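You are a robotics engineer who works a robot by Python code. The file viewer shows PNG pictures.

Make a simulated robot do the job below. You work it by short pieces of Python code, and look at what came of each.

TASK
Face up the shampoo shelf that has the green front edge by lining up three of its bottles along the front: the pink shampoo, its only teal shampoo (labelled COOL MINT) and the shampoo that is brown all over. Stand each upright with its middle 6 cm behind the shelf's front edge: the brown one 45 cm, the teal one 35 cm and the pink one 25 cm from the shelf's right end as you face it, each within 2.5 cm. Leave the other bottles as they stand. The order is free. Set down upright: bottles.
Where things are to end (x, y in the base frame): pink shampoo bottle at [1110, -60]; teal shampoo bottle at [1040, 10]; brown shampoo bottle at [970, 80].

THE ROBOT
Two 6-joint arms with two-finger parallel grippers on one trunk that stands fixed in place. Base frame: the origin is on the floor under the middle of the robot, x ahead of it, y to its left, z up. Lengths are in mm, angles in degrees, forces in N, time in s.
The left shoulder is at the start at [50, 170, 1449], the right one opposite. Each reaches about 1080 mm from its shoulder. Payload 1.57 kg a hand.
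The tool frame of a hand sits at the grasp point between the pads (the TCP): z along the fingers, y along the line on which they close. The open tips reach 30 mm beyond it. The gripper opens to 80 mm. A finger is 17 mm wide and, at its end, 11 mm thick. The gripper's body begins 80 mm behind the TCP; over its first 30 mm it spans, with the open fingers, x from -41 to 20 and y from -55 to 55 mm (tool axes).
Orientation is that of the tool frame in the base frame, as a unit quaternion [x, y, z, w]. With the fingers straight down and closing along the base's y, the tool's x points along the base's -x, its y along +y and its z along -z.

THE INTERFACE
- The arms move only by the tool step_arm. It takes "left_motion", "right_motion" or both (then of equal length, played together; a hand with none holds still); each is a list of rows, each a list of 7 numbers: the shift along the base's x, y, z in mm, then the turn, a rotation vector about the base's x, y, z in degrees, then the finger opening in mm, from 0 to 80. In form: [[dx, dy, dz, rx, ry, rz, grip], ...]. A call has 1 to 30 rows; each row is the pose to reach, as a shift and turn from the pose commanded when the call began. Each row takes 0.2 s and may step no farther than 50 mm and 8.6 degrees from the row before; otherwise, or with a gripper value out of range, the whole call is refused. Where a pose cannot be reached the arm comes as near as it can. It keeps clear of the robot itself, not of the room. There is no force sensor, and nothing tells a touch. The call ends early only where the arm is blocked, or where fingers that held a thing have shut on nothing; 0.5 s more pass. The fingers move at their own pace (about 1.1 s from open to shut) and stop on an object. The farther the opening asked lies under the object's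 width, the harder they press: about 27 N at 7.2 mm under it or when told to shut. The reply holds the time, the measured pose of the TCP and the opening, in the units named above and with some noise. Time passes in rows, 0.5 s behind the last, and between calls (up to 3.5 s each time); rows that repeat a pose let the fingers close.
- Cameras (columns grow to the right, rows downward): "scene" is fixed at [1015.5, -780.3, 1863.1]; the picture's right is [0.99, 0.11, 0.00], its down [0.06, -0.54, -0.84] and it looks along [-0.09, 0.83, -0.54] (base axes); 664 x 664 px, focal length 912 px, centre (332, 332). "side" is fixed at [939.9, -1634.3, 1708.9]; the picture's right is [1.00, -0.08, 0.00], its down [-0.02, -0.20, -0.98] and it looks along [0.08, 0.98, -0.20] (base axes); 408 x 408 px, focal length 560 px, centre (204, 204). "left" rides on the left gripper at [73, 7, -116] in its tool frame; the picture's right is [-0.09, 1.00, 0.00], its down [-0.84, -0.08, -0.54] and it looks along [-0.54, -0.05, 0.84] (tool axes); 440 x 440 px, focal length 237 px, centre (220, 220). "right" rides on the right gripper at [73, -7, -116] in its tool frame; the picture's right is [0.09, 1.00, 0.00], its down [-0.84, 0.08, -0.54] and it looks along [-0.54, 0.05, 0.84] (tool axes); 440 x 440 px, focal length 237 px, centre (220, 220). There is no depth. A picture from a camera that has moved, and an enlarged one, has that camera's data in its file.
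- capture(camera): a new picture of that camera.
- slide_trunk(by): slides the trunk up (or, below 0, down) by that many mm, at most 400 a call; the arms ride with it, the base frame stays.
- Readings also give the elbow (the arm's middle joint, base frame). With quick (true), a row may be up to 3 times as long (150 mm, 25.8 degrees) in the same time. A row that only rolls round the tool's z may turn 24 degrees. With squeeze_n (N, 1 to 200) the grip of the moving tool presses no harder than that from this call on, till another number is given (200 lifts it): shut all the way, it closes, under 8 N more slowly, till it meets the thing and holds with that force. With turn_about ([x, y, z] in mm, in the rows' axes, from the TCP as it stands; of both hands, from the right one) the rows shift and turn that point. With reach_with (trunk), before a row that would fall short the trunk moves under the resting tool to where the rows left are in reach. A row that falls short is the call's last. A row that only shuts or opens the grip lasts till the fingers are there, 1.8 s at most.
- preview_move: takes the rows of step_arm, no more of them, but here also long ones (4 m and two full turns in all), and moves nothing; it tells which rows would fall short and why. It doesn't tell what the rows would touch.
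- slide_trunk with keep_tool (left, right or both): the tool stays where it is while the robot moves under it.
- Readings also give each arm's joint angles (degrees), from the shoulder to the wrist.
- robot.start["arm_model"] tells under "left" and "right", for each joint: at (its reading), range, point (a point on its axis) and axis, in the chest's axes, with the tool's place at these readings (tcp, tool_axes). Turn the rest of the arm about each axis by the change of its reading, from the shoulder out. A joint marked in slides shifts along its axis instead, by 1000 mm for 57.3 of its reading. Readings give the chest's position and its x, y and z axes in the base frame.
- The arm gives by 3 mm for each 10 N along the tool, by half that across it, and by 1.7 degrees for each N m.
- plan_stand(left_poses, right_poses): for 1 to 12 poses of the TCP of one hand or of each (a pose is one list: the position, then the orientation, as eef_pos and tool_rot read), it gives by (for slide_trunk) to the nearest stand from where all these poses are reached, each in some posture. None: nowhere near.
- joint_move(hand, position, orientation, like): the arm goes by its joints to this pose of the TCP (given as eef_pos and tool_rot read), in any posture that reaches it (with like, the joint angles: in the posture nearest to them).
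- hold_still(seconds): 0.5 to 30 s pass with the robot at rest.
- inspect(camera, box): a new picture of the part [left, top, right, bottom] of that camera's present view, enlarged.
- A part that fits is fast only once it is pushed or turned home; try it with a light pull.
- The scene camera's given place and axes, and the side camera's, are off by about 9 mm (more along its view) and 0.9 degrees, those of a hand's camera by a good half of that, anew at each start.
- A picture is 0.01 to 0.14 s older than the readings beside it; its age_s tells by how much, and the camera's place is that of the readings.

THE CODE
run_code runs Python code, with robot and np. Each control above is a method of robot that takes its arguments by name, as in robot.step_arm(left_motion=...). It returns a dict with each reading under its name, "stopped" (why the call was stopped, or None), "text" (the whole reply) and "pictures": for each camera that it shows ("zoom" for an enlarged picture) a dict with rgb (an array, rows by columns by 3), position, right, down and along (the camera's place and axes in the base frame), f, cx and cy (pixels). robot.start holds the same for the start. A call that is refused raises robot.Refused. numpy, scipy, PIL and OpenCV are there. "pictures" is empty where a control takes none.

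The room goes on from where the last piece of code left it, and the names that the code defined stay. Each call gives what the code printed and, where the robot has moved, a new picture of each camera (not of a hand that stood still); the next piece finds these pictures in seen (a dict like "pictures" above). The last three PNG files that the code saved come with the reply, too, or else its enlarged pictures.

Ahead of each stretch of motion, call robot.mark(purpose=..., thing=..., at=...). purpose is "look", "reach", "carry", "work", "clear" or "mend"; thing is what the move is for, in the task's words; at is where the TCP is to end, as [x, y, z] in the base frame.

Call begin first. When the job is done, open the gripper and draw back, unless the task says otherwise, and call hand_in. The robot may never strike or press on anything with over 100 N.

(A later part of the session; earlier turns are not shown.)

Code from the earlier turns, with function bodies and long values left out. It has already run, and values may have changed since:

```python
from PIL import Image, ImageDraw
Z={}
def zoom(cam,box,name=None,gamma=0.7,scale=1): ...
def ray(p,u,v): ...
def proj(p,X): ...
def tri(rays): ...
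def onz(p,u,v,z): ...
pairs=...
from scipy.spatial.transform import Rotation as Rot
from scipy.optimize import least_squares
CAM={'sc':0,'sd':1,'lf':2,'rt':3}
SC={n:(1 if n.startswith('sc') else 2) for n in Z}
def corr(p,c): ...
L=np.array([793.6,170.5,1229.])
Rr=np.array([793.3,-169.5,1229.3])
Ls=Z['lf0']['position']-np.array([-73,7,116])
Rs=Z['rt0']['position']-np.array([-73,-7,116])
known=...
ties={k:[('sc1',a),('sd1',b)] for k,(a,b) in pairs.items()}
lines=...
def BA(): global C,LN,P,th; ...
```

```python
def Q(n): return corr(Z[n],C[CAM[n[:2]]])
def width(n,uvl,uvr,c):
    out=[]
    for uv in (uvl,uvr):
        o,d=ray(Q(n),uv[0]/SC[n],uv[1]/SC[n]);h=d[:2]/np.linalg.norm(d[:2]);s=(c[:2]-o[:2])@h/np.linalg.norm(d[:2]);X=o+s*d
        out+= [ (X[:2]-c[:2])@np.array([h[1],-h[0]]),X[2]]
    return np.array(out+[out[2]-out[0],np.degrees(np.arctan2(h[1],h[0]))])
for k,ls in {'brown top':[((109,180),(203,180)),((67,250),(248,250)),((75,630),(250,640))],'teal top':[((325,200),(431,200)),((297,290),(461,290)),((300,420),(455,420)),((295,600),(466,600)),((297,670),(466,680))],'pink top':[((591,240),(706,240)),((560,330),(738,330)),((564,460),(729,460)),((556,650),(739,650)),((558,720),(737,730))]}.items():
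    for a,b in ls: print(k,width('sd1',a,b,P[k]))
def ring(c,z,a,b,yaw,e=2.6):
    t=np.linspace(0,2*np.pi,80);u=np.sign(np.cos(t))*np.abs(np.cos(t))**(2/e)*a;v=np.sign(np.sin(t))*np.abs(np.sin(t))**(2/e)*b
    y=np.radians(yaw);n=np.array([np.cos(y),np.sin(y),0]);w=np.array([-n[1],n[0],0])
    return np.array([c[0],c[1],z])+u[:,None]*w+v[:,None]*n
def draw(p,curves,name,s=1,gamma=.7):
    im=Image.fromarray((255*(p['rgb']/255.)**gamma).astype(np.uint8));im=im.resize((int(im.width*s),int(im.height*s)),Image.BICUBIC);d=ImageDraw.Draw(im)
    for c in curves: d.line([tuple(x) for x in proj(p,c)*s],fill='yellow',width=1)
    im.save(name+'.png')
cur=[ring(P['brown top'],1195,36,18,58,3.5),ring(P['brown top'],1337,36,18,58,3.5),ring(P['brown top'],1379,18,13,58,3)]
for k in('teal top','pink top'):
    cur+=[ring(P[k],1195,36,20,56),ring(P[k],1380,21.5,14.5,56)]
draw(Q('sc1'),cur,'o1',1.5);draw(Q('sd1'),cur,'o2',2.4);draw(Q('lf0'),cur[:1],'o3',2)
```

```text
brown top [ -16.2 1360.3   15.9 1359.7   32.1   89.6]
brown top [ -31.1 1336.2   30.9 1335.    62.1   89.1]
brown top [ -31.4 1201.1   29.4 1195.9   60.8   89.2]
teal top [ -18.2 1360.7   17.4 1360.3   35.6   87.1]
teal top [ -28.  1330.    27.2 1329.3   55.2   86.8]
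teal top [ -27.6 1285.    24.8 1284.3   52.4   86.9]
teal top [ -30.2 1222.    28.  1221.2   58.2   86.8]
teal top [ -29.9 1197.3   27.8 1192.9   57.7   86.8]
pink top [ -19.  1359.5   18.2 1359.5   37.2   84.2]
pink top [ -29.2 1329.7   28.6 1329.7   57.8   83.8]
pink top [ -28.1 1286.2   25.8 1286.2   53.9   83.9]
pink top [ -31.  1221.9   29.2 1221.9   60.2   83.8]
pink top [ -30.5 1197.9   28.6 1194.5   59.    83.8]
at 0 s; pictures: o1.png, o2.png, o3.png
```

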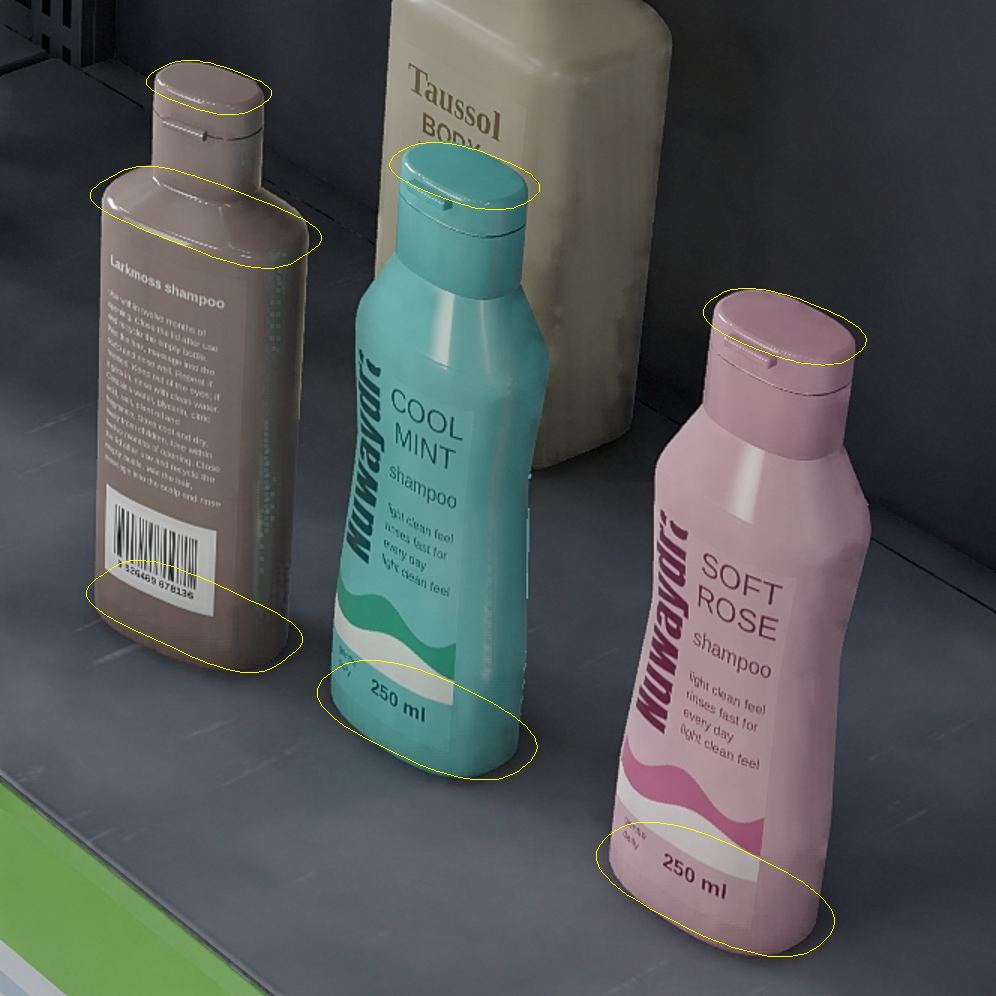

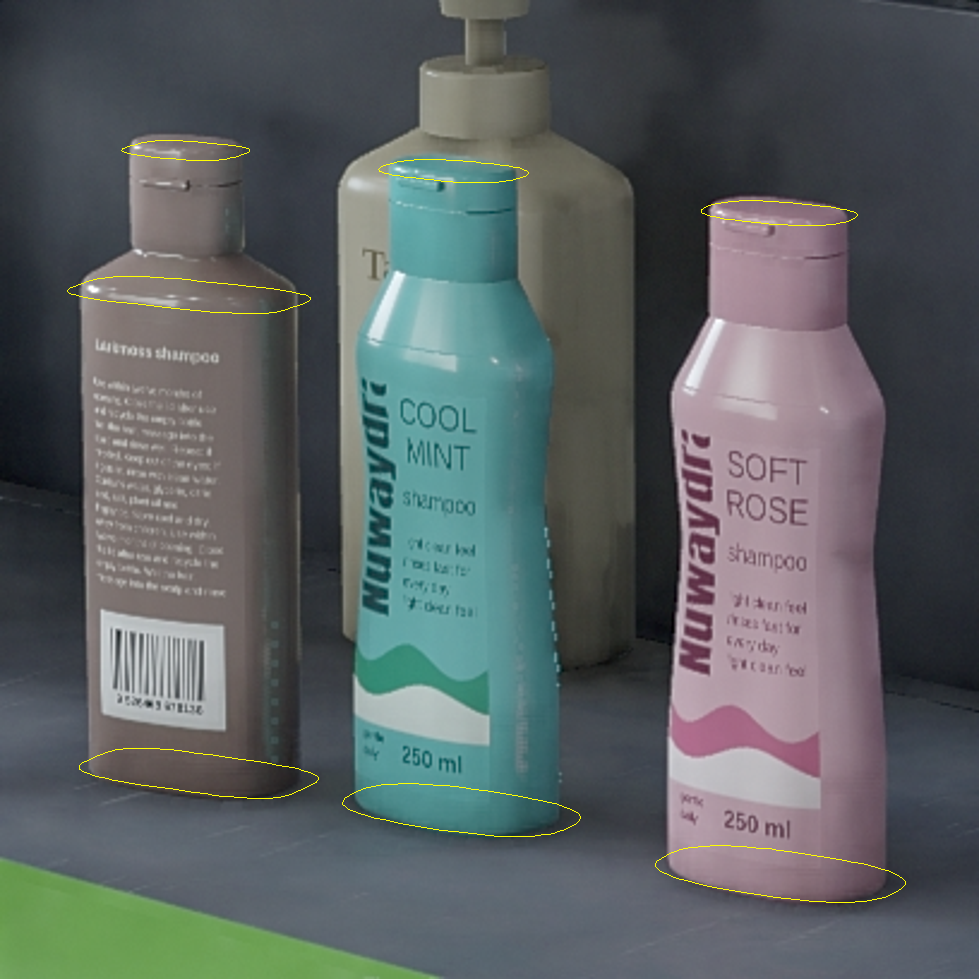

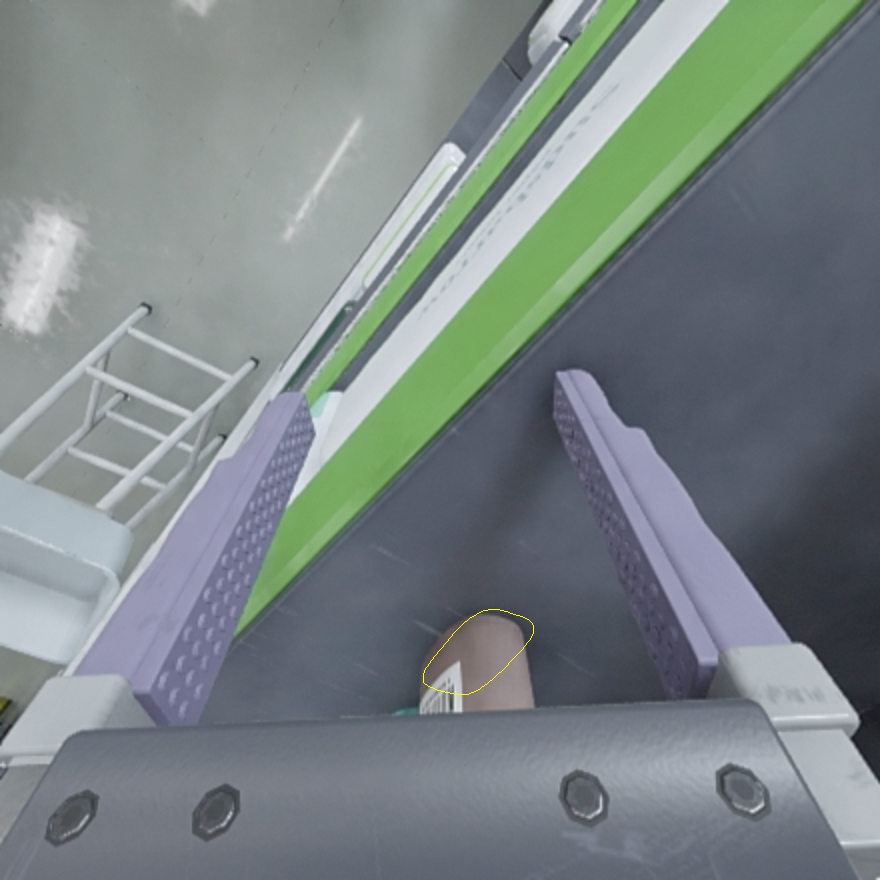

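```python
thr=np.radians(th);nn=np.array([np.cos(thr),np.sin(thr),0]);tt=np.array([-nn[1],nn[0],0])
E=onz(Q('sd6'),455/2,638/2,LN[0,1]);print('right end',E,E@nn,E@tt,'left',P['edgeL']@tt)
TG={'pink':np.array([1110,-60,0.]),'teal':np.array([1040,10,0.]),'brown':np.array([970,80,0.])}
for k,v in TG.items():print(k,v@nn,v@tt-E@tt,'now',P[k+' top']@nn,P[k+' top']@tt-E@tt)
def Rh(psi,pitch=0):
    a=np.radians(psi);b=np.radians(pitch)
    z=np.array([np.cos(a)*np.cos(b),np.sin(a)*np.cos(b),-np.sin(b)]);y=np.array([np.sin(a),-np.cos(a),0]);x=np.cross(y,z)
    return Rot.from_matrix(np.stack([x,y,z],1))
print(Rh(45).as_matrix())
def pose(p,psi,pitch=0): return list(map(float,p))+list(Rh(psi,pitch).as_quat())
for ps in ([pose([1090,59,1285],42)],[pose([1090,59,1285],44)],[pose([1090,59,1285],46)],[pose([1104,-65,1285],35)],[pose([1011,135,1285],56)]):
    print(robot.plan_stand(right_poses=ps)['text'])
print(robot.preview_move(left_motion=[[-10,0,10,0,0,0,80],[-200,0,10,0,0,0,80]])['text'])
print(robot.preview_move(left_motion=[[-10,0,10,0,0,0,80],[-200,0,10,0,0,0,80],[-200,0,-20,0,0,0,80],[-200,0,-40,0,0,0,80],[-200,0,-60,0,0,0,80],[-200,0,-160,0,0,0,80]],right_motion=[[-10,0,10,0,0,0,80],[-200,0,10,0,0,0,80],[-200,0,-20,0,0,0,80],[-200,0,-40,0,0,0,80],[-200,0,-60,0,0,0,80],[-200,0,-160,0,0,0,80]])['text'])
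```

```text
right end [1249.2 -275.7 1195.8] 693.4382509263977 -1074.9640232362842 left -199.82566332113225
pink 746.3524385163176 251.15698422730225 now 824.5706240807626 349.5501696094526
teal 745.8859439405094 350.1508344545297 now 813.8856351499696 459.11390295625415
brown 745.4194493647012 449.1446846817572 now 792.5895748239271 543.5006015390669
[[ 0.   0.7  0.7]
 [ 0.  -0.7  0.7]
 [ 1.   0.   0. ]]
by: None
by: None
by: None
by: None
by: None
left hand would fall short: row 1, 2 (row 1: the arm can't take that pose from this posture; short by 13.0 mm and 0.0 degrees; no clear posture reaches the last pose from here; with reach_with the robot looks for a place from which the rows are in reach)
left hand would fall short: row 1, 2, 3, 4, 5, 6 (row 1: the arm can't take that pose from this posture; short by 13.0 mm and 0.0 degrees; no clear posture reaches the last pose from here; with reach_with the robot looks for a place from which the rows are in reach)
right hand would fall short: row 1, 2, 3, 4, 5, 6 (row 1: the arm can't take that pose from this posture; short by 13.0 mm and 0.0 degrees; no clear posture reaches the last pose from here; with reach_with the robot looks for a place from which the rows are in reach)
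at 0 s; pictures: scene, side
```

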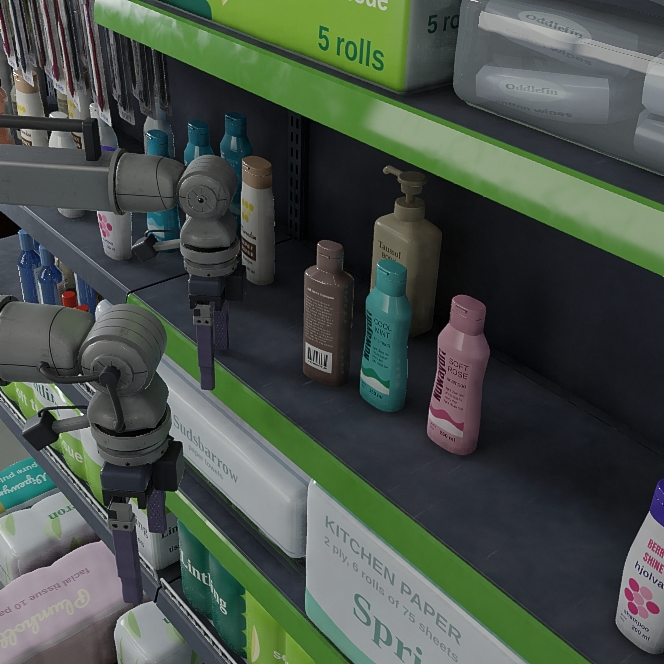

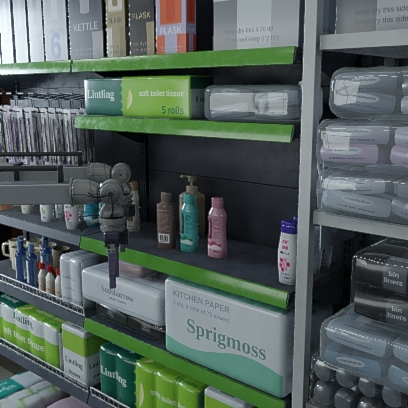

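```python
def pv(**k):
    try: return robot.preview_move(**k)['text']
    except Exception as e: return 'REF '+str(e)
for rows in ([[0,0,0,0,0,0,80]],[[-10,0,0,0,0,0,80]],[[-200,0,0,0,0,0,80]],[[0,0,3,0,0,0,80]],[[0,0,5,0,0,0,80]],[[0,0,10,0,0,0,80]],[[0,0,-5,0,0,0,80]],[[0,0,-10,0,0,0,80]],[[0,0,-20,0,0,0,80]],[[0,0,-40,0,0,0,80]],[[0,0,-80,0,0,0,80]],[[0,0,-160,0,0,0,80]]):
    print(rows,pv(right_motion=rows))
print(pv(right_motion=[[0,0,-160,0,0,0,80]],reach_with='trunk'))
for z in (1449,1450,1400,1350,1300,1290,1280,1250):
    print(z,robot.plan_stand(right_poses=[pose([1011,135,z],56)])['text'],robot.plan_stand(right_poses=[pose([1011,135,z],56,15)])['text'])
```

```text
[[0, 0, 0, 0, 0, 0, 80]] every row is in reach
[[-10, 0, 0, 0, 0, 0, 80]] every row is in reach
[[-200, 0, 0, 0, 0, 0, 80]] every row is in reach
[[0, 0, 3, 0, 0, 0, 80]] right hand would fall short: row 1 (row 1: the arm can't take that pose from this posture; short by 3.0 mm and 0.0 degrees; no clear posture reaches the last pose from here; with reach_with the robot looks for a place from which the rows are in reach)
[[0, 0, 5, 0, 0, 0, 80]] right hand would fall short: row 1 (row 1: the arm can't take that pose from this posture; short by 5.0 mm and 0.0 degrees; no clear posture reaches the last pose from here; with reach_with the robot looks for a place from which the rows are in reach)
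[[0, 0, 10, 0, 0, 0, 80]] right hand would fall short: row 1 (row 1: the arm can't take that pose from this posture; short by 10.0 mm and 0.0 degrees; no clear posture reaches the last pose from here; with reach_with the robot looks for a place from which the rows are in reach)
[[0, 0, -5, 0, 0, 0, 80]] right hand would fall short: row 1 (row 1: the arm can't take that pose from this posture; short by 5.0 mm and 0.0 degrees; no clear posture reaches the last pose from here; with reach_with the robot looks for a place from which the rows are in reach)
[[0, 0, -10, 0, 0, 0, 80]] right hand would fall short: row 1 (row 1: the arm can't take that pose from this posture; short by 10.0 mm and 0.0 degrees; no clear posture reaches the last pose from here; with reach_with the robot looks for a place from which the rows are in reach)
[[0, 0, -20, 0, 0, 0, 80]] right hand would fall short: row 1 (row 1: the arm can't take that pose from this posture; short by 20.0 mm and 0.0 degrees; no clear posture reaches the last pose from here; with reach_with the robot looks for a place from which the rows are in reach)
[[0, 0, -40, 0, 0, 0, 80]] right hand would fall short: row 1 (row 1: the arm can't take that pose from this posture; short by 39.0 mm and 0.0 degrees; no clear posture reaches the last pose from here; with reach_with the robot looks for a place from which the rows are in reach)
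[[0, 0, -80, 0, 0, 0, 80]] right hand would fall short: row 1 (row 1: the arm can't take that pose from this posture; short by 79.0 mm and 0.0 degrees; no clear posture reaches the last pose from here; with reach_with the robot looks for a place from which the rows are in reach)
[[0, 0, -160, 0, 0, 0, 80]] right hand would fall short: row 1 (row 1: the arm can't take that pose from this posture; short by 159.0 mm and 0.0 degrees; no clear posture reaches the last pose from here; with reach_with the robot looks for a place from which the rows are in reach)
right hand would fall short: row 1 (row 1: the arm can't take that pose from this posture; short by 159.0 mm and 0.0 degrees; no clear posture reaches the last pose from here; with reach_with the robot looks for a place from which the rows are in reach)
1449 by: None by: None
1450 by: None by: None
1400 by: None by: None
1350 by: None by: None
1300 by: None by: None
1290 by: None by: None
1280 by: None by: None
1250 by: None by: None
at 0 s; pictures: scene, side
```

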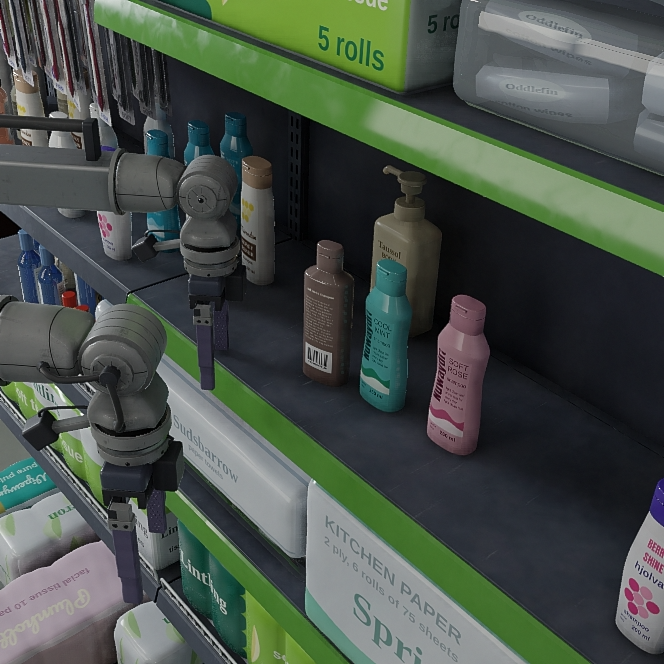

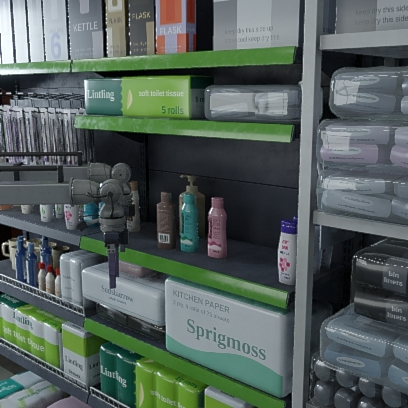

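```python
R0=Rot.from_quat([0,1,0,0])
def FK(q,sy=-170):
    a,r,q5,q6,q7=q
    R=Rot.from_euler('z',a,degrees=True)*Rot.from_euler('x',q5,degrees=True)*Rot.from_euler('y',-(q6+90),degrees=True)*Rot.from_euler('z',-q7,degrees=True)*R0
    w=np.array([50+r*np.cos(np.radians(a)),sy+r*np.sin(np.radians(a)),0])
    return w+220*R.apply([0,0,1]),R
def u(psi): return np.array([np.cos(np.radians(psi)),np.sin(np.radians(psi))])
def IK(xy,psi):
    w=np.array(xy[:2])-220*u(psi)-[50,-170];a=np.degrees(np.arctan2(w[1],w[0]))
    return np.array([a,np.linalg.norm(w),90,-(psi-a),90])
def mkrows(poses,p0,Rs,grips):
    if np.isscalar(grips):grips=[grips]*len(poses)
    return [[float(v) for v in list(p-p0)+list((R*Rs.inv()).as_rotvec(degrees=True))+[g]] for (p,R),g in zip(poses,grips)]
def sm(s): s=np.clip(s,0,1);return s*s*(3-2*s)
q0=np.array([0,742.5,0,-90,0.])
pre=P['pink top'][:2]-135*u(43)
q1=IK(pre,43);print(pre,q1,IK(P['pink top'][:2]-6*u(43),43),IK(TG['pink'][:2]-6*u(33),33))
N=28
S=np.arange(1,N+1)/N
def trap(s,a=.2):
    s=np.clip(s,0,1);v=1/(1-a)
    return np.where(s<a,v*s*s/2/a,np.where(s>1-a,1-v*(1-s)**2/2/a,v*(s-a/2)))
rp=[FK(q0+(q1-q0)*trap(s)) for s in S]
lp=[]
for s in S:
    back=250*trap(s);pit=20*np.tanh(back/250*57.3/20)
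    lp.append(FK([0,742.5-back,0,-90+pit,0],170))
rr=mkrows(rp,*FK(q0),80);lr=mkrows(lp,*FK(q0,170),80)
print(max(np.degrees((rp[i+1][1]*rp[i][1].inv()).magnitude()) for i in range(N-1)))
print(np.array(rr)[::3]);print(np.array([p+30*R.apply([0,0,1]) for p,R in lp])[::2])
print(pv(left_motion=lr,right_motion=rr))
```

```text
[997.6 -27.1] [ -0.5 786.7  90.  -43.5  90. ] [  5.2 884.7  90.  -37.8  90. ] [ -0.9 870.6  90.  -33.9  90. ]
7.546383871516557
[[   0.9    1.4    0.     0.4   -0.2   -0.4   80. ]
 [  14.2   21.5    1.4    5.9   -2.7   -5.9   80. ]
 [  41.7   61.8   11.9   18.    -6.1  -18.1   80. ]
 [  71.2  100.4   34.    31.9   -7.1  -32.1   80. ]
 [ 100.1  131.1   65.1   46.3   -5.   -46.6   80. ]
 [ 128.1  151.4  102.5   60.9    0.4  -61.2   80. ]
 [ 154.8  160.3  142.8   75.3    9.3  -75.5   80. ]
 [ 180.1  157.5  182.4   88.9   22.   -89.1   80. ]
 [ 199.   147.6  211.2   99.    35.2  -99.1   80. ]
 [ 205.1  142.9  220.   102.1   40.2 -102.1   80. ]]
[[ 792.5  170.  -250. ]
 [ 792.5  170.  -249.8]
 [ 791.8  170.  -248.8]
 [ 788.3  170.  -246.3]
 [ 780.4  170.  -243.4]
 [ 768.3  170.  -240.8]
 [ 752.8  170.  -238.7]
 [ 734.9  170.  -237.3]
 [ 715.3  170.  -236.4]
 [ 694.6  170.  -235.8]
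 [ 673.3  170.  -235.5]
 [ 652.   170.  -235.3]
 [ 636.3  170.  -235.2]
 [ 628.5  170.  -235.1]]
every row is in reach
at 0 s; pictures: scene, side
```

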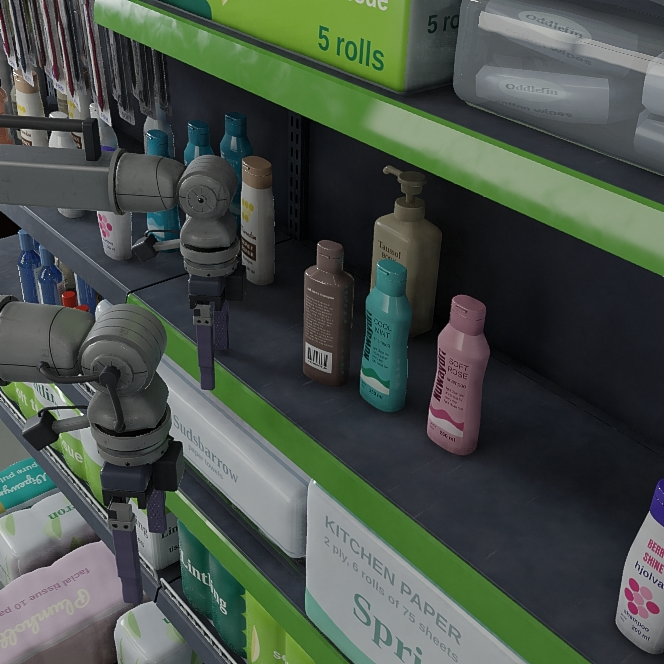

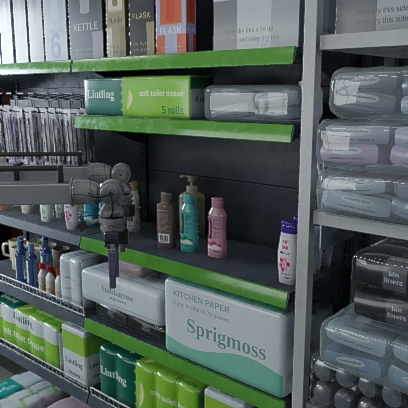

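```python
robot.mark(purpose='reach',thing='pink shampoo bottle',at=[1092,61,1285])
r=robot.step_arm(left_motion=lr,right_motion=rr)
print(r['text'])
```

```text
clock: 6.6
left_eef_pos: [617.4, 167.5, 1240.3]
left_tool_rot: [0.0, 0.985, 0.001, 0.171]
left_gripper_width: 79.9
left_joint angles: [-0.2, 0.0, 1.3, 4.0, -0.3, -70.3, 0.2]
left_elbow: [443.0, 167.1, 1448.8]
right_eef_pos: [998.9, -27.0, 1449.3]
right_tool_rot: [0.657, 0.26, 0.658, -0.26]
right_gripper_width: 80.3
right_joint angles: [0.5, 0.0, 10.1, 12.0, 90.2, -43.7, 89.8]
right_elbow: [735.1, -175.7, 1449.5]
left joints allow a turn about the tool's z of: [170.0, -170.0]
right joints allow a turn about the tool's z of: [80.0, -260.0]
trunk travel left (down, up): [-954.0, 16.0]
chest position: [0.4, 0.7, 1449.8]
chest axes: [[1.0, 0.0, -0.0007], [0.0, 1.0, 0.0], [0.0007, 0.0, 1.0]]
at 7 s; pictures: scene, right, left, side
```

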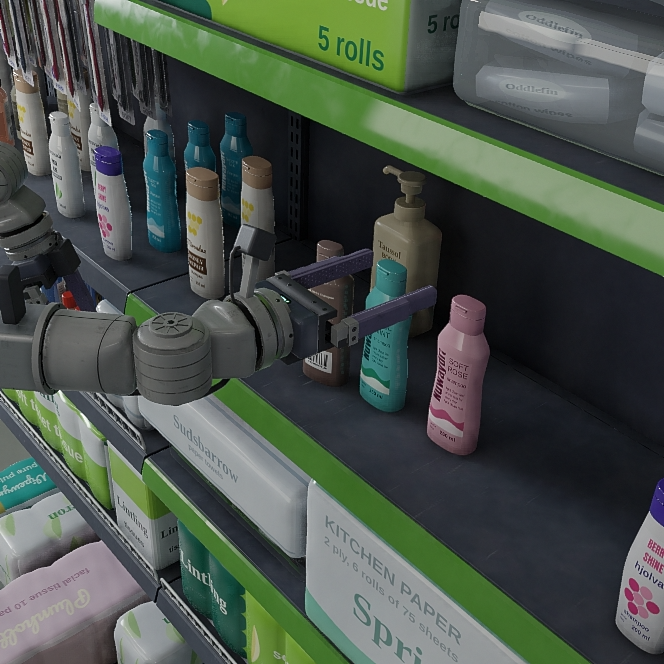

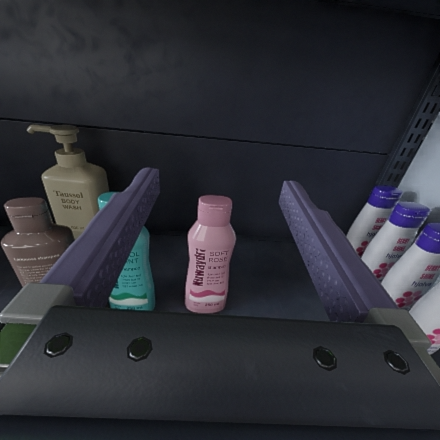

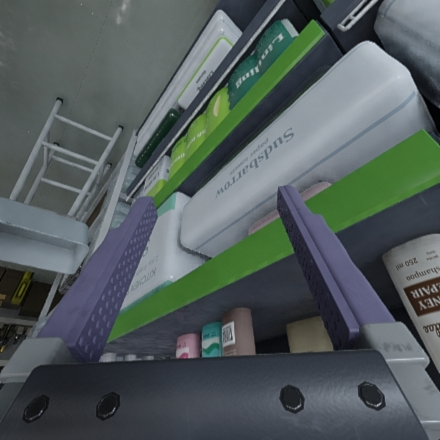

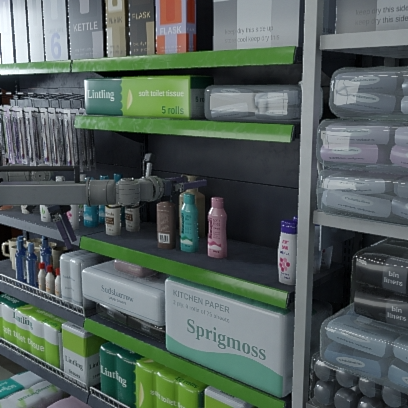

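```python
zoom('right',[100,180,250,330],'rt1',scale=2);SC['rt1']=2
zoom('left',[160,280,270,390],'lf1',scale=2);SC['lf1']=2
zoom('scene',[330,220,450,340],'sc8');SC['sc8']=1
def curves(pos=None,yaw={'brown':58,'teal':56,'pink':56},z0=1192):
    pos=pos or {k:P[k+' top'] for k in yaw}
    cur=[ring(pos['brown'],z0+2,32.5,17,yaw['brown'],3.5),ring(pos['brown'],1335,33,17,yaw['brown'],3.5),ring(pos['brown'],1379,16.5,12,yaw['brown'],3)]
    for k in('teal','pink'):
        cur+=[ring(pos[k],z0+3,31,19,yaw[k]),ring(pos[k],1380,19,13,yaw[k])]
    return cur
draw(Q('rt1'),curves(),'rt1',2);draw(Q('lf1'),curves(),'lf1',2)
```

```text
at 7 s; pictures: sc8.png, rt1.png, lf1.png
```

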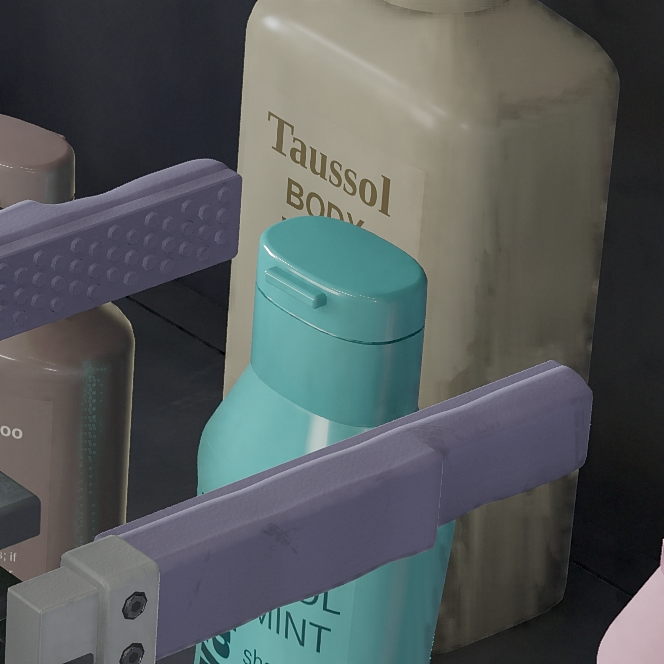

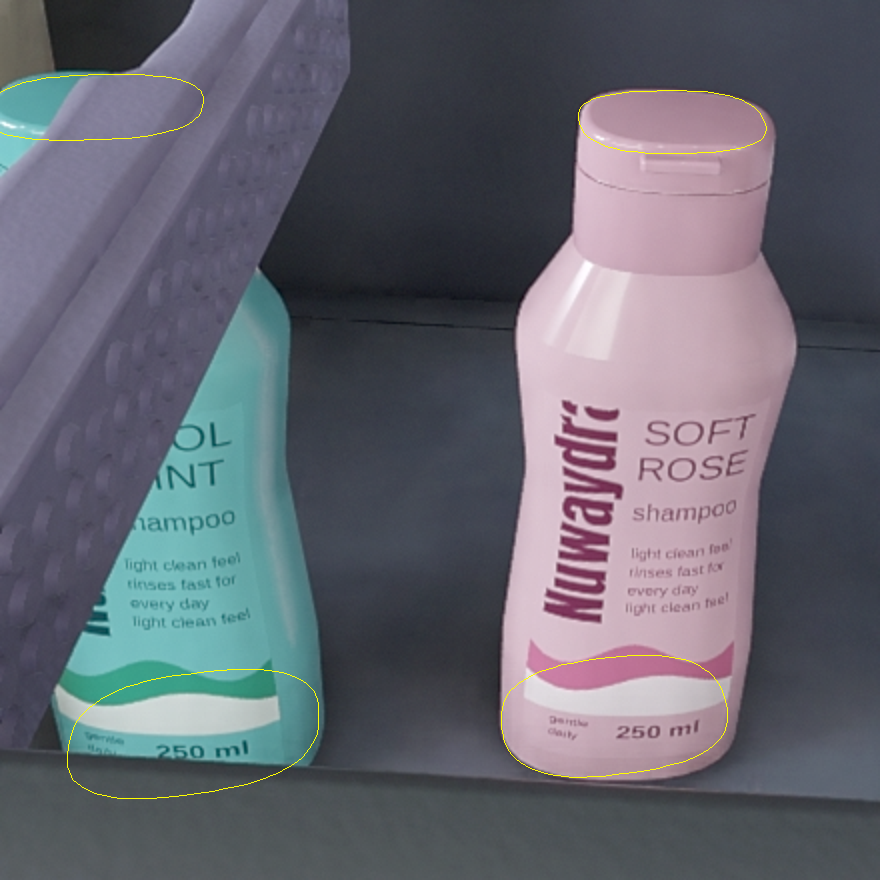

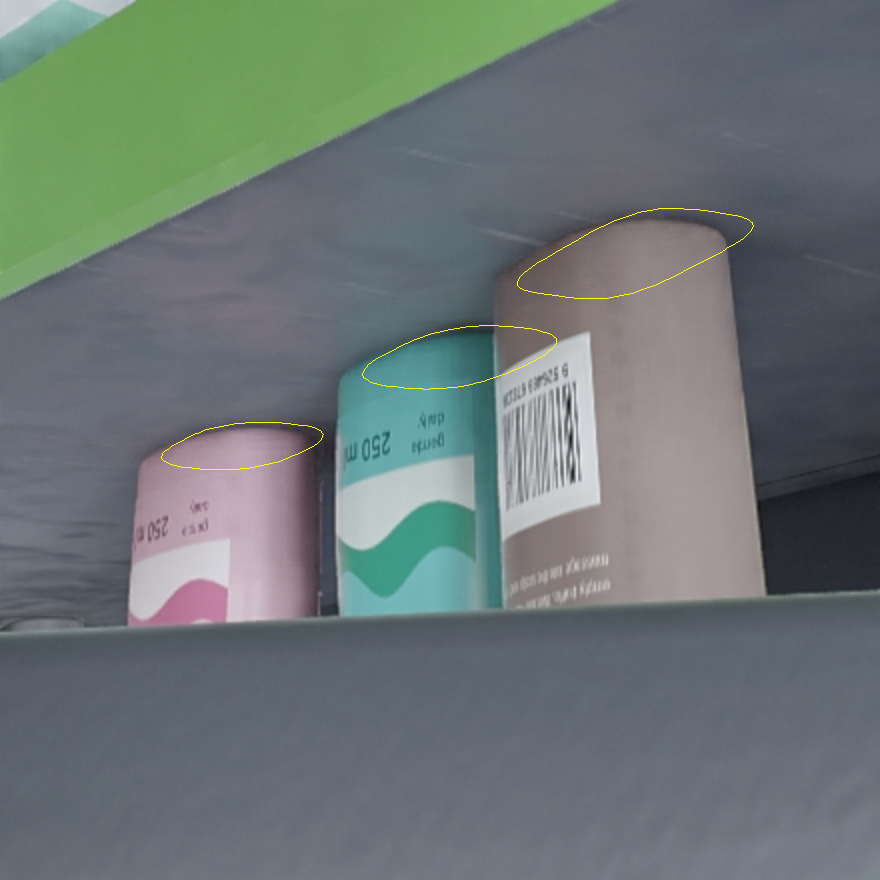

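```python
ties['pink top'].append(('rt1',(676,118)));ties['pink 250'].append(('rt1',(657,730)));ties['teal 250']+= [('rt1',(202,750)),('lf1',(364,449))]
ties['barcode bl'].append(('lf1',(589,332)));ties['barcode tl'].append(('lf1',(600,503)));ties['pink tab'].append(('rt1',(680,166)))
Rt=Rot.from_quat(r['right_tool_rot']);pt=np.array(r['right_eef_pos'])
known+=[('sc8',(241,172),pt+Rt.apply([8.5,-40,30])),('sc8',(238,256),pt+Rt.apply([-8.5,-40,30])),('sc8',(556,359),pt+Rt.apply([8.5,40,30]))]
BA()
r=robot.slide_trunk(by=-161)
print(r['text'])
zoom('right',[130,20,330,320],'rt2',scale=2);SC['rt2']=2
draw(Q('rt2'),curves(),'rt2',2)
```

```text
rt0 (318, 381) [0.8 1.9]
rt0 (559, 402) [-1.   1.6]
idot rt0 [0.9 2.6]
[[-3.3 -7.3 -9.6  0.4  1.6 -0.8]
 [ 1.6 -3.  -3.1  0.1 -0.7  0.2]
 [ 1.8 -5.1  5.7  0.   0.4 -0.3]
 [-0.9  3.2  6.8 -0.4  0.1 -0.1]] 44.8372946201968 0.1421104803559011 [[ 693.  1195.7]
 [ 679.7 1154. ]
 [ 683.3 1584.4]
 [ 694.  1626.6]] [1.8 1.  1.8 1.1 3.3 1.3 3.8 1.3] 28.688661994515964
brown top [ 937.2  180.6 1381.1] [0.7 3.2 1.4]
teal top [1011.9  135.8 1382.1] [0.7 3.  1.4]
pink top [1096.6   64.8 1382. ] [0.8 1.6 1. ]
barcode tl [ 910.2  171.9 1246.8] [0.6 1.3 0.9]
barcode tr [ 945.5  151.  1246.8] [0.6 2.6 1.5]
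barcode br [ 945.2  150.4 1215.5] [0.6 2.6 1.5]
barcode bl [ 910.   172.7 1215.5] [0.6 1.3 0.9]
teal 250 [1003.1  114.7 1215.9] [0.6 1.3 1. ]
pink 250 [1088.8   43.9 1215.6] [0.7 1.4 1.1]
teal tab [1002.4  122.1 1379.4] [0.7 2.9 1.4]
pink tab [1087.6   53.6 1378.5] [0.8 1.7 1.1]
K [ 954.1   14.5 1105.1] [0.6 2.  1.6]
R [1111.3 -141.1 1085.6] [0.8 1.6 1.5]
idot [1072.8 -103.9 1023.6] [0.7 1.5 1.6]
6 [ 993.9  -27.1 1065.8] [0.6 1.8 1.8]
75 [1058.4  -89.1 1063.6] [0.7 1.3 1.4]
pfoot [1025.3  -56.4  970.7] [0.7 1.7 1.7]
5tl [ 931.1   62.3 1663.4] [0.9 4.4 1.2]
l2b [ 978.    13.9 1643. ] [0.9 4.  1.2]
o [ 962.2   31.8 1650.2] [0.9 4.3 1.2]
5s [1031.4    0.7 1684.6] [1.  4.6 1.2]
berry [1259.6 -218.3 1252.1] [1.1 1.7 1.4]
berry2 [1244.8 -201.6 1260.5] [1.1 1.7 1.4]
hubL [ 794.4  136.  1448.5] [0.9 3.2 1.3]
edgeL [ 632.   344.2 1196.8] [1.3 3.7 1.8]
spout [ 994.6  356.1 1404.9] [0.9 6.  2.3]
ladder1 [1057.1 -681.9    5.3] [ 5.8  9.  14.6]
ladder2 [1240.7 -424.8   10.9] [ 7.1  6.7 13.5]
pumptop [1030.   321.1 1415.3] [0.9 5.7 2.3]
clock: 9.0
left_eef_pos: [617.0, 168.7, 1080.5]
left_tool_rot: [0.0, 0.985, 0.001, 0.171]
left_gripper_width: 79.9
left_joint angles: [-0.2, 0.0, 1.3, 4.0, -0.3, -70.3, 0.2]
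left_elbow: [441.9, 170.6, 1289.9]
right_eef_pos: [998.5, -27.2, 1288.1]
right_tool_rot: [0.657, 0.26, 0.658, -0.26]
right_gripper_width: 80.3
right_joint angles: [0.6, 0.0, 10.1, 12.0, 90.2, -43.7, 89.8]
right_elbow: [735.4, -178.4, 1288.8]
trunk travel left (down, up): [-793.0, 177.0]
chest position: [1.0, 0.5, 1288.1]
chest axes: [[1.0, 0.0, -0.0006], [0.0, 1.0, 0.0], [0.0006, 0.0, 1.0]]
at 9 s; pictures: scene, right, left, side, rt2.png
```

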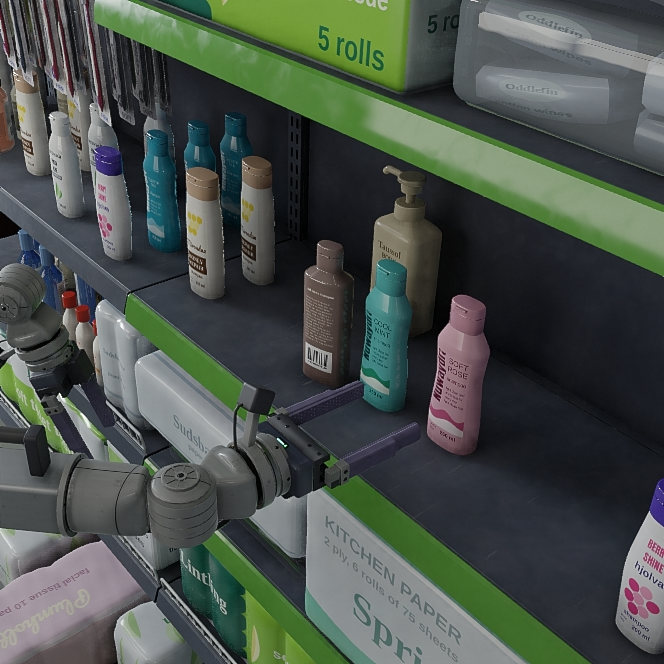

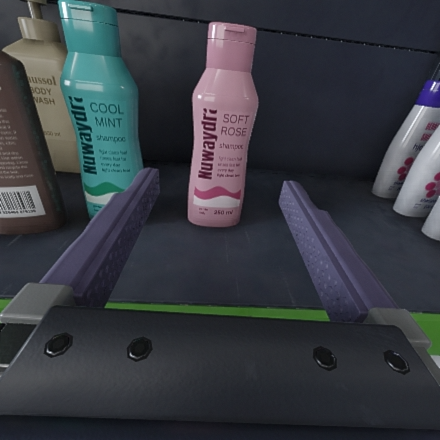

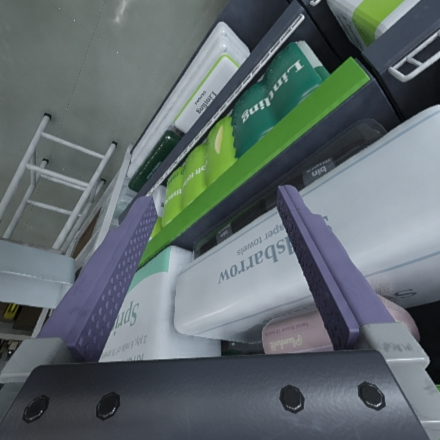

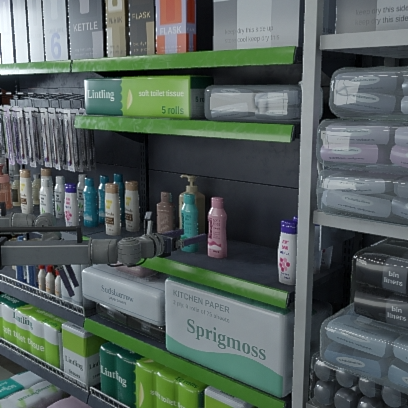

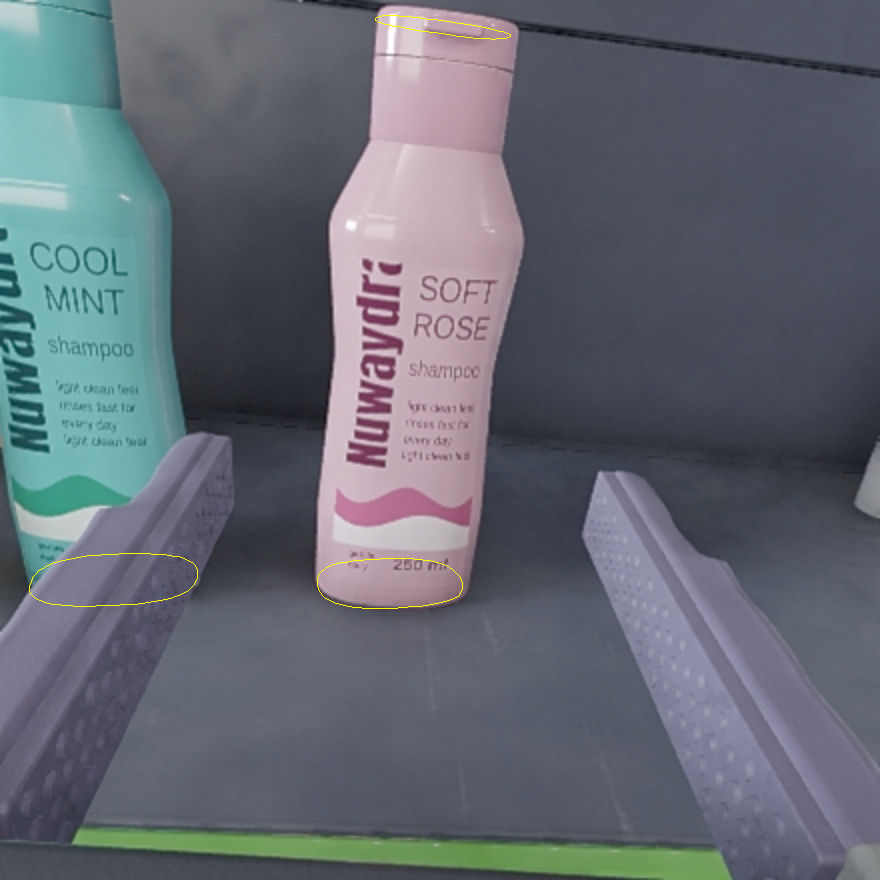

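```python
cur=np.array([998.6,-27.1,43.])
def prow(pts,grips):
    if np.isscalar(grips):grips=[grips]*len(pts)
    return [[float(p[0]-cur[0]),float(p[1]-cur[1]),0,0,0,float(p[2]-cur[2]),float(g)] for p,g in zip(pts,grips)]
def line(a,b,N): return [np.array(a)+(np.array(b)-np.array(a))*trap(s,.3) for s in np.arange(1,N+1)/N]
def go(pts,grips,**k):
    global cur,r
    rows=prow(pts,grips);t=pv(right_motion=rows)
    assert t.startswith('every row'),t
    r=robot.step_arm(right_motion=rows,**k);cur=np.array(pts[-1],float)
    print(r['stopped'],r['right_eef_pos'],r['right_tool_rot'],r['right_gripper_width'],r['right_joint angles'],'cmd',cur)
    return r
pinkc=np.array([1097.3,64.2])
g=np.r_[pinkc-6*u(43),43];print(IK(g[:2]-[1,0],43))
robot.mark(purpose='reach',thing='pink shampoo bottle',at=[float(g[0]),float(g[1]),1288])
pts=line(cur,g,8)
go(pts+[g],[80]*8+[0],squeeze_n=18)
```

```text
[  5.2 884.6  90.  -37.8  90. ]
Traceback (most recent call last):
  File "code15", line 18, in <module>
    go(pts+[g],[80]*8+[0],squeeze_n=18)
    ~~^^^^^^^^^^^^^^^^^^^^^^^^^^^^^^^^^
  File "code15", line 10, in go
    assert t.startswith('every row'),t
           ~~~~~~~~~~~~^^^^^^^^^^^^^
AssertionError: right hand would fall short: row 7, 8, 9 (row 7: joint 2, 3 at its end (1 is at the shoulder); short by 8.0 mm and 0.0 degrees; no clear posture reaches the last pose from here; with reach_with the robot looks for a place from which the rows are in reach)
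at 9 s; pictures: scene, side
```

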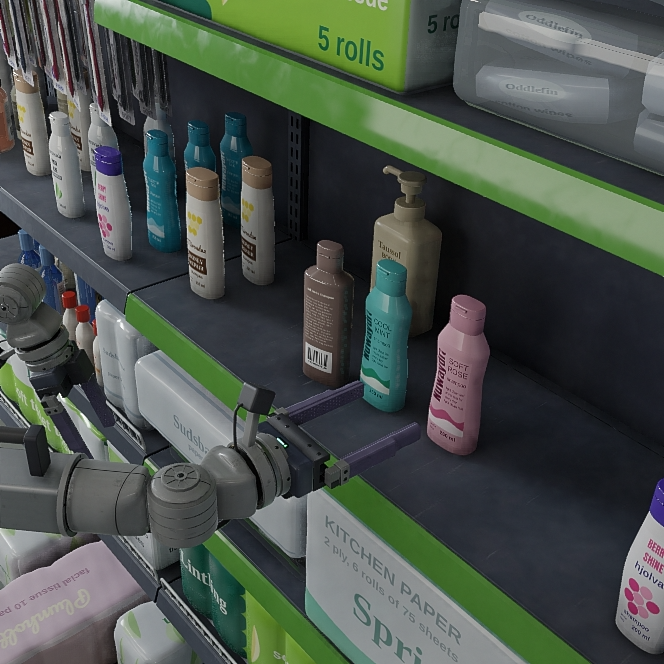

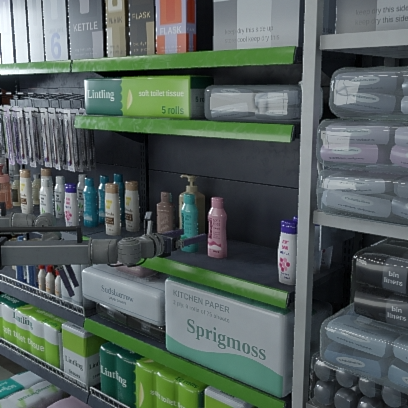

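```python
for psi in (43,41,39,37):
    for d in (6,10,13,16,19,22,25):
        g=np.r_[pinkc-d*u(psi),psi]
        t=pv(right_motion=prow(line(cur,g,8),80))
        print(psi,d,IK(g[:2]-[1,0],psi)[1].round(1),t[:130])
        if t.startswith('every'):break
# yaw of the pink bottle from label corners
for nm,obs in {'wl':[('rt1',(528,640)),('rt2',(336,487)),('sc1',(416,500))],'wr':[('rt1',(733,645)),('rt2',(472,486)),('sc1',(511,544)),('sd1',(685,609))],
 'bl':[('rt1',(524,712)),('rt2',(333,542)),('sc1',(412,535)),('lf1',(229,540))],'br':[('rt1',(727,708)),('rt2',(466,543)),('sc1',(507,588)),('sd1',(684,674))]}.items():
    print(nm,*map(np.array,tri([ray(Q(n),a/SC[n],b/SC[n]) for n,(a,b) in obs])))
```

```text
43 6 884.6 right hand would fall short: row 7, 8 (row 7: joint 2, 3 at its end (1 is at the shoulder); short by 8.0 mm and 0.0 degrees; no cl
43 10 881.5 right hand would fall short: row 7, 8 (row 7: joint 2, 3 at its end (1 is at the shoulder); short by 5.0 mm and 0.0 degrees; no cl
43 13 879.1 right hand would fall short: row 8 (row 8: joint 2, 3 at its end (1 is at the shoulder); short by 6.0 mm and 0.0 degrees; no clear
43 16 876.8 right hand would fall short: row 8 (row 8: joint 2, 3 at its end (1 is at the shoulder); short by 4.0 mm and 0.0 degrees; no clear
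43 19 874.4 every row is in reach
41 6 879.9 right hand would fall short: row 7, 8 (row 7: joint 2, 3 at its end (1 is at the shoulder); short by 3.0 mm and 0.0 degrees; no cl
41 10 876.7 right hand would fall short: row 8 (row 8: joint 2, 3 at its end (1 is at the shoulder); short by 4.0 mm and 0.0 degrees; no clear
41 13 874.2 every row is in reach
39 6 875.5 every row is in reach
37 6 871.4 every row is in reach
wl [1067.7   69.3 1242.5] [1.2 2.6 3.6]
wr [1104.9   35.8 1245. ] [2.1 3.2 0.6 1.3]
bl [1066.6   68.9 1221.7] [2.3 1.2 1.7 2.1]
br [1104.8   34.5 1222.7] [2.4 2.1 1.2 0.4]
at 9 s; pictures: scene, side
```

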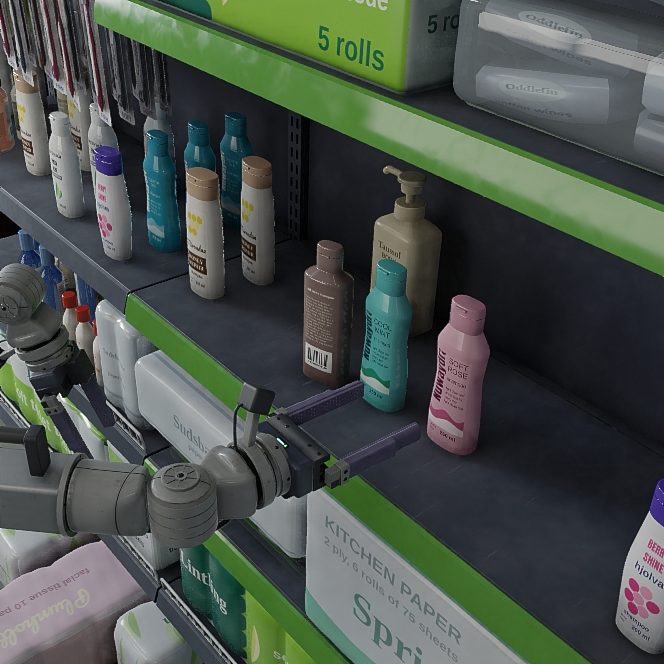

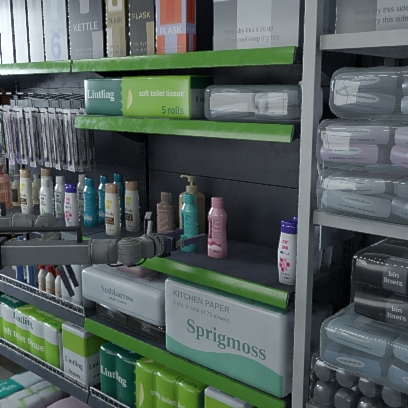

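```python
g=np.r_[pinkc-11*u(39.5),39.5];print(IK(g[:2]-[1,0],39.5))
robot.mark(purpose='reach',thing='pink shampoo bottle',at=[float(g[0]),float(g[1]),1288])
go(line(cur,g,8)+[g],[80]*8+[0],squeeze_n=18)
```

```text
[  5.7 872.4  90.  -33.8  90. ]
None [1087.5, 57.9, 1287.1] [0.665, 0.237, 0.666, -0.241] 55.9 [-5.9, 0.0, 13.4, 13.6, 90.4, -33.5, 89.8] cmd [1088.8   57.2   39.5]
at 12 s; pictures: scene, right, side
```

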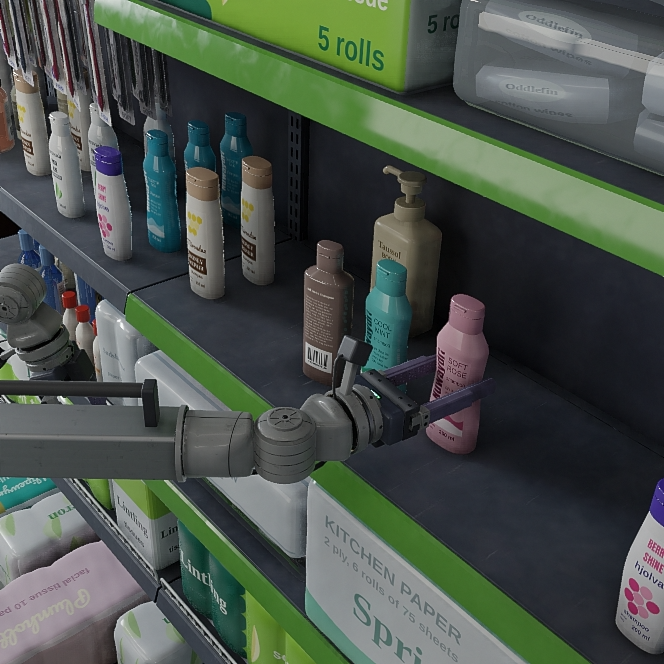

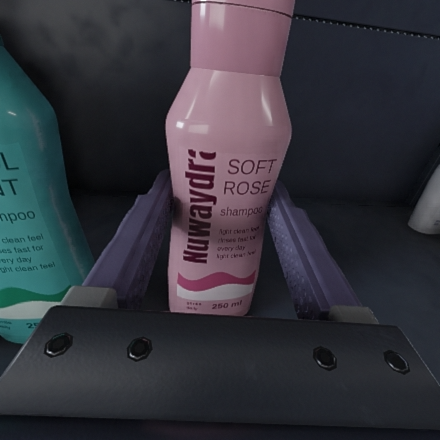

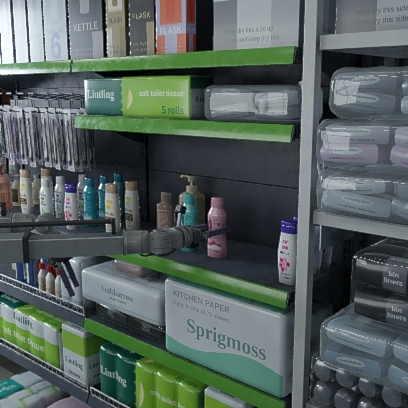

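```python
grasp_img=seen['right']
pl=np.r_[TG['pink'][:2]-11.5*u(35.5),35.5];print(IK(pl[:2]-[1,0],35.5))
print(pv(right_motion=prow(line(cur,pl,8),0)))
robot.mark(purpose='carry',thing='pink shampoo bottle',at=[float(pl[0]),float(pl[1]),1288])
r=robot.slide_trunk(by=15);print(r['right_eef_pos'],r['right_gripper_width'],r['chest position'])
go(line(cur,pl,8),0)
```

```text
[ -1.6 870.9  90.  -37.1  90. ]
every row is in reach
[1087.3, 59.0, 1302.4] 58.9 [1.0, -0.2, 1303.0]
None [1098.3, -64.2, 1302.6] [0.673, 0.215, 0.673, -0.218] 57.9 [1.5, 0.0, 13.3, 13.6, 90.2, -37.1, 90.0] cmd [1100.6  -66.7   35.5]
at 16 s; pictures: scene, right, left, side
```

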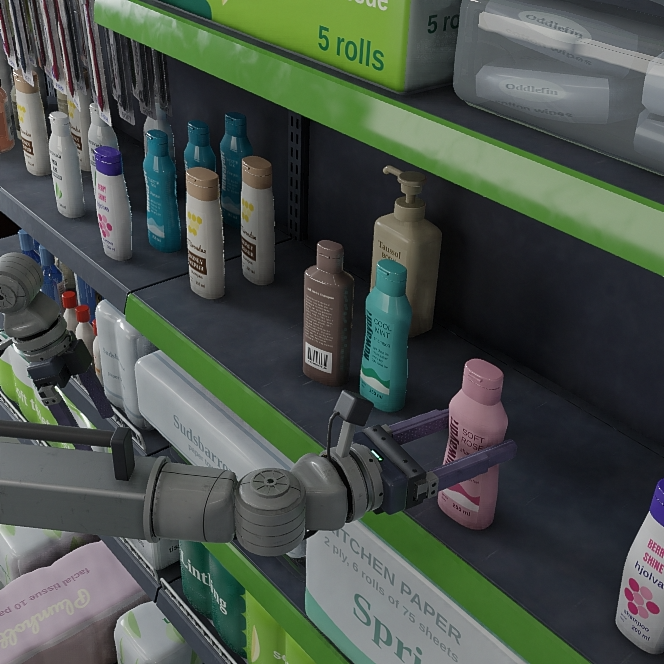

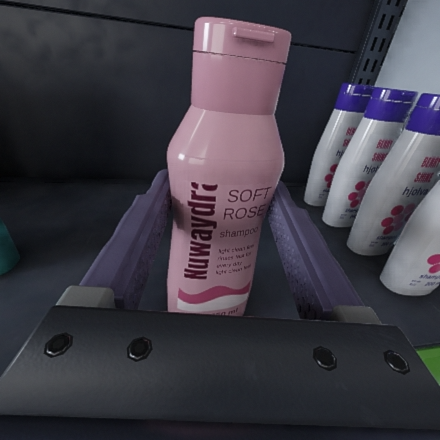

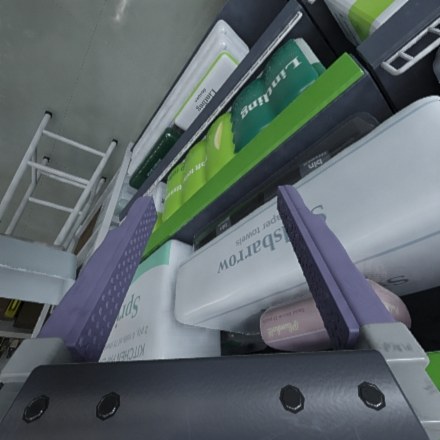

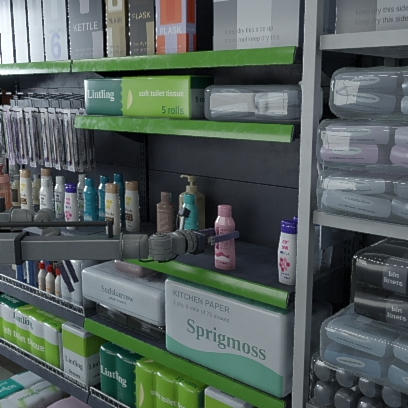

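```python
print(r['text'])
zoom('scene',[380,345,580,545],'sc9');SC['sc9']=1
zoom('side',[185,195,265,275],'sd9',scale=2);SC['sd9']=2
zoom('right',[0,0,440,440],'rt9',scale=2);SC['rt9']=2
def pk(c,yaw,dz=0): return [ring(c,1195+dz,31,19,yaw),ring(c,1380+dz,19,13,yaw)]
c=np.array(r['right_eef_pos'][:2])+11.5*u(35.5)
for n in('sc9','sd9','rt9'):draw(Q(n),pk(c,48),n,SC[n])
```

```text
clock: 15.5
left_eef_pos: [616.5, 169.9, 1096.0]
left_tool_rot: [0.0, 0.985, 0.002, 0.172]
left_gripper_width: 79.9
left_joint angles: [-0.2, 0.0, 1.3, 4.0, -0.3, -70.2, 0.2]
left_elbow: [441.7, 169.8, 1302.5]
right_eef_pos: [1098.3, -64.2, 1302.6]
right_tool_rot: [0.673, 0.215, 0.673, -0.218]
right_gripper_width: 57.9
right_joint angles: [1.5, 0.0, 13.3, 13.6, 90.2, -37.1, 90.0]
right_elbow: [818.4, -190.2, 1301.2]
right joints allow a turn about the tool's z of: [80.0, -260.0]
trunk travel left (down, up): [-808.0, 162.0]
chest position: [0.5, -0.1, 1303.1]
chest axes: [[1.0, 0.0001, -0.0004], [-0.0001, 1.0, -0.0002], [0.0004, 0.0002, 1.0]]
at 16 s; pictures: sc9.png, sd9.png, rt9.png
```

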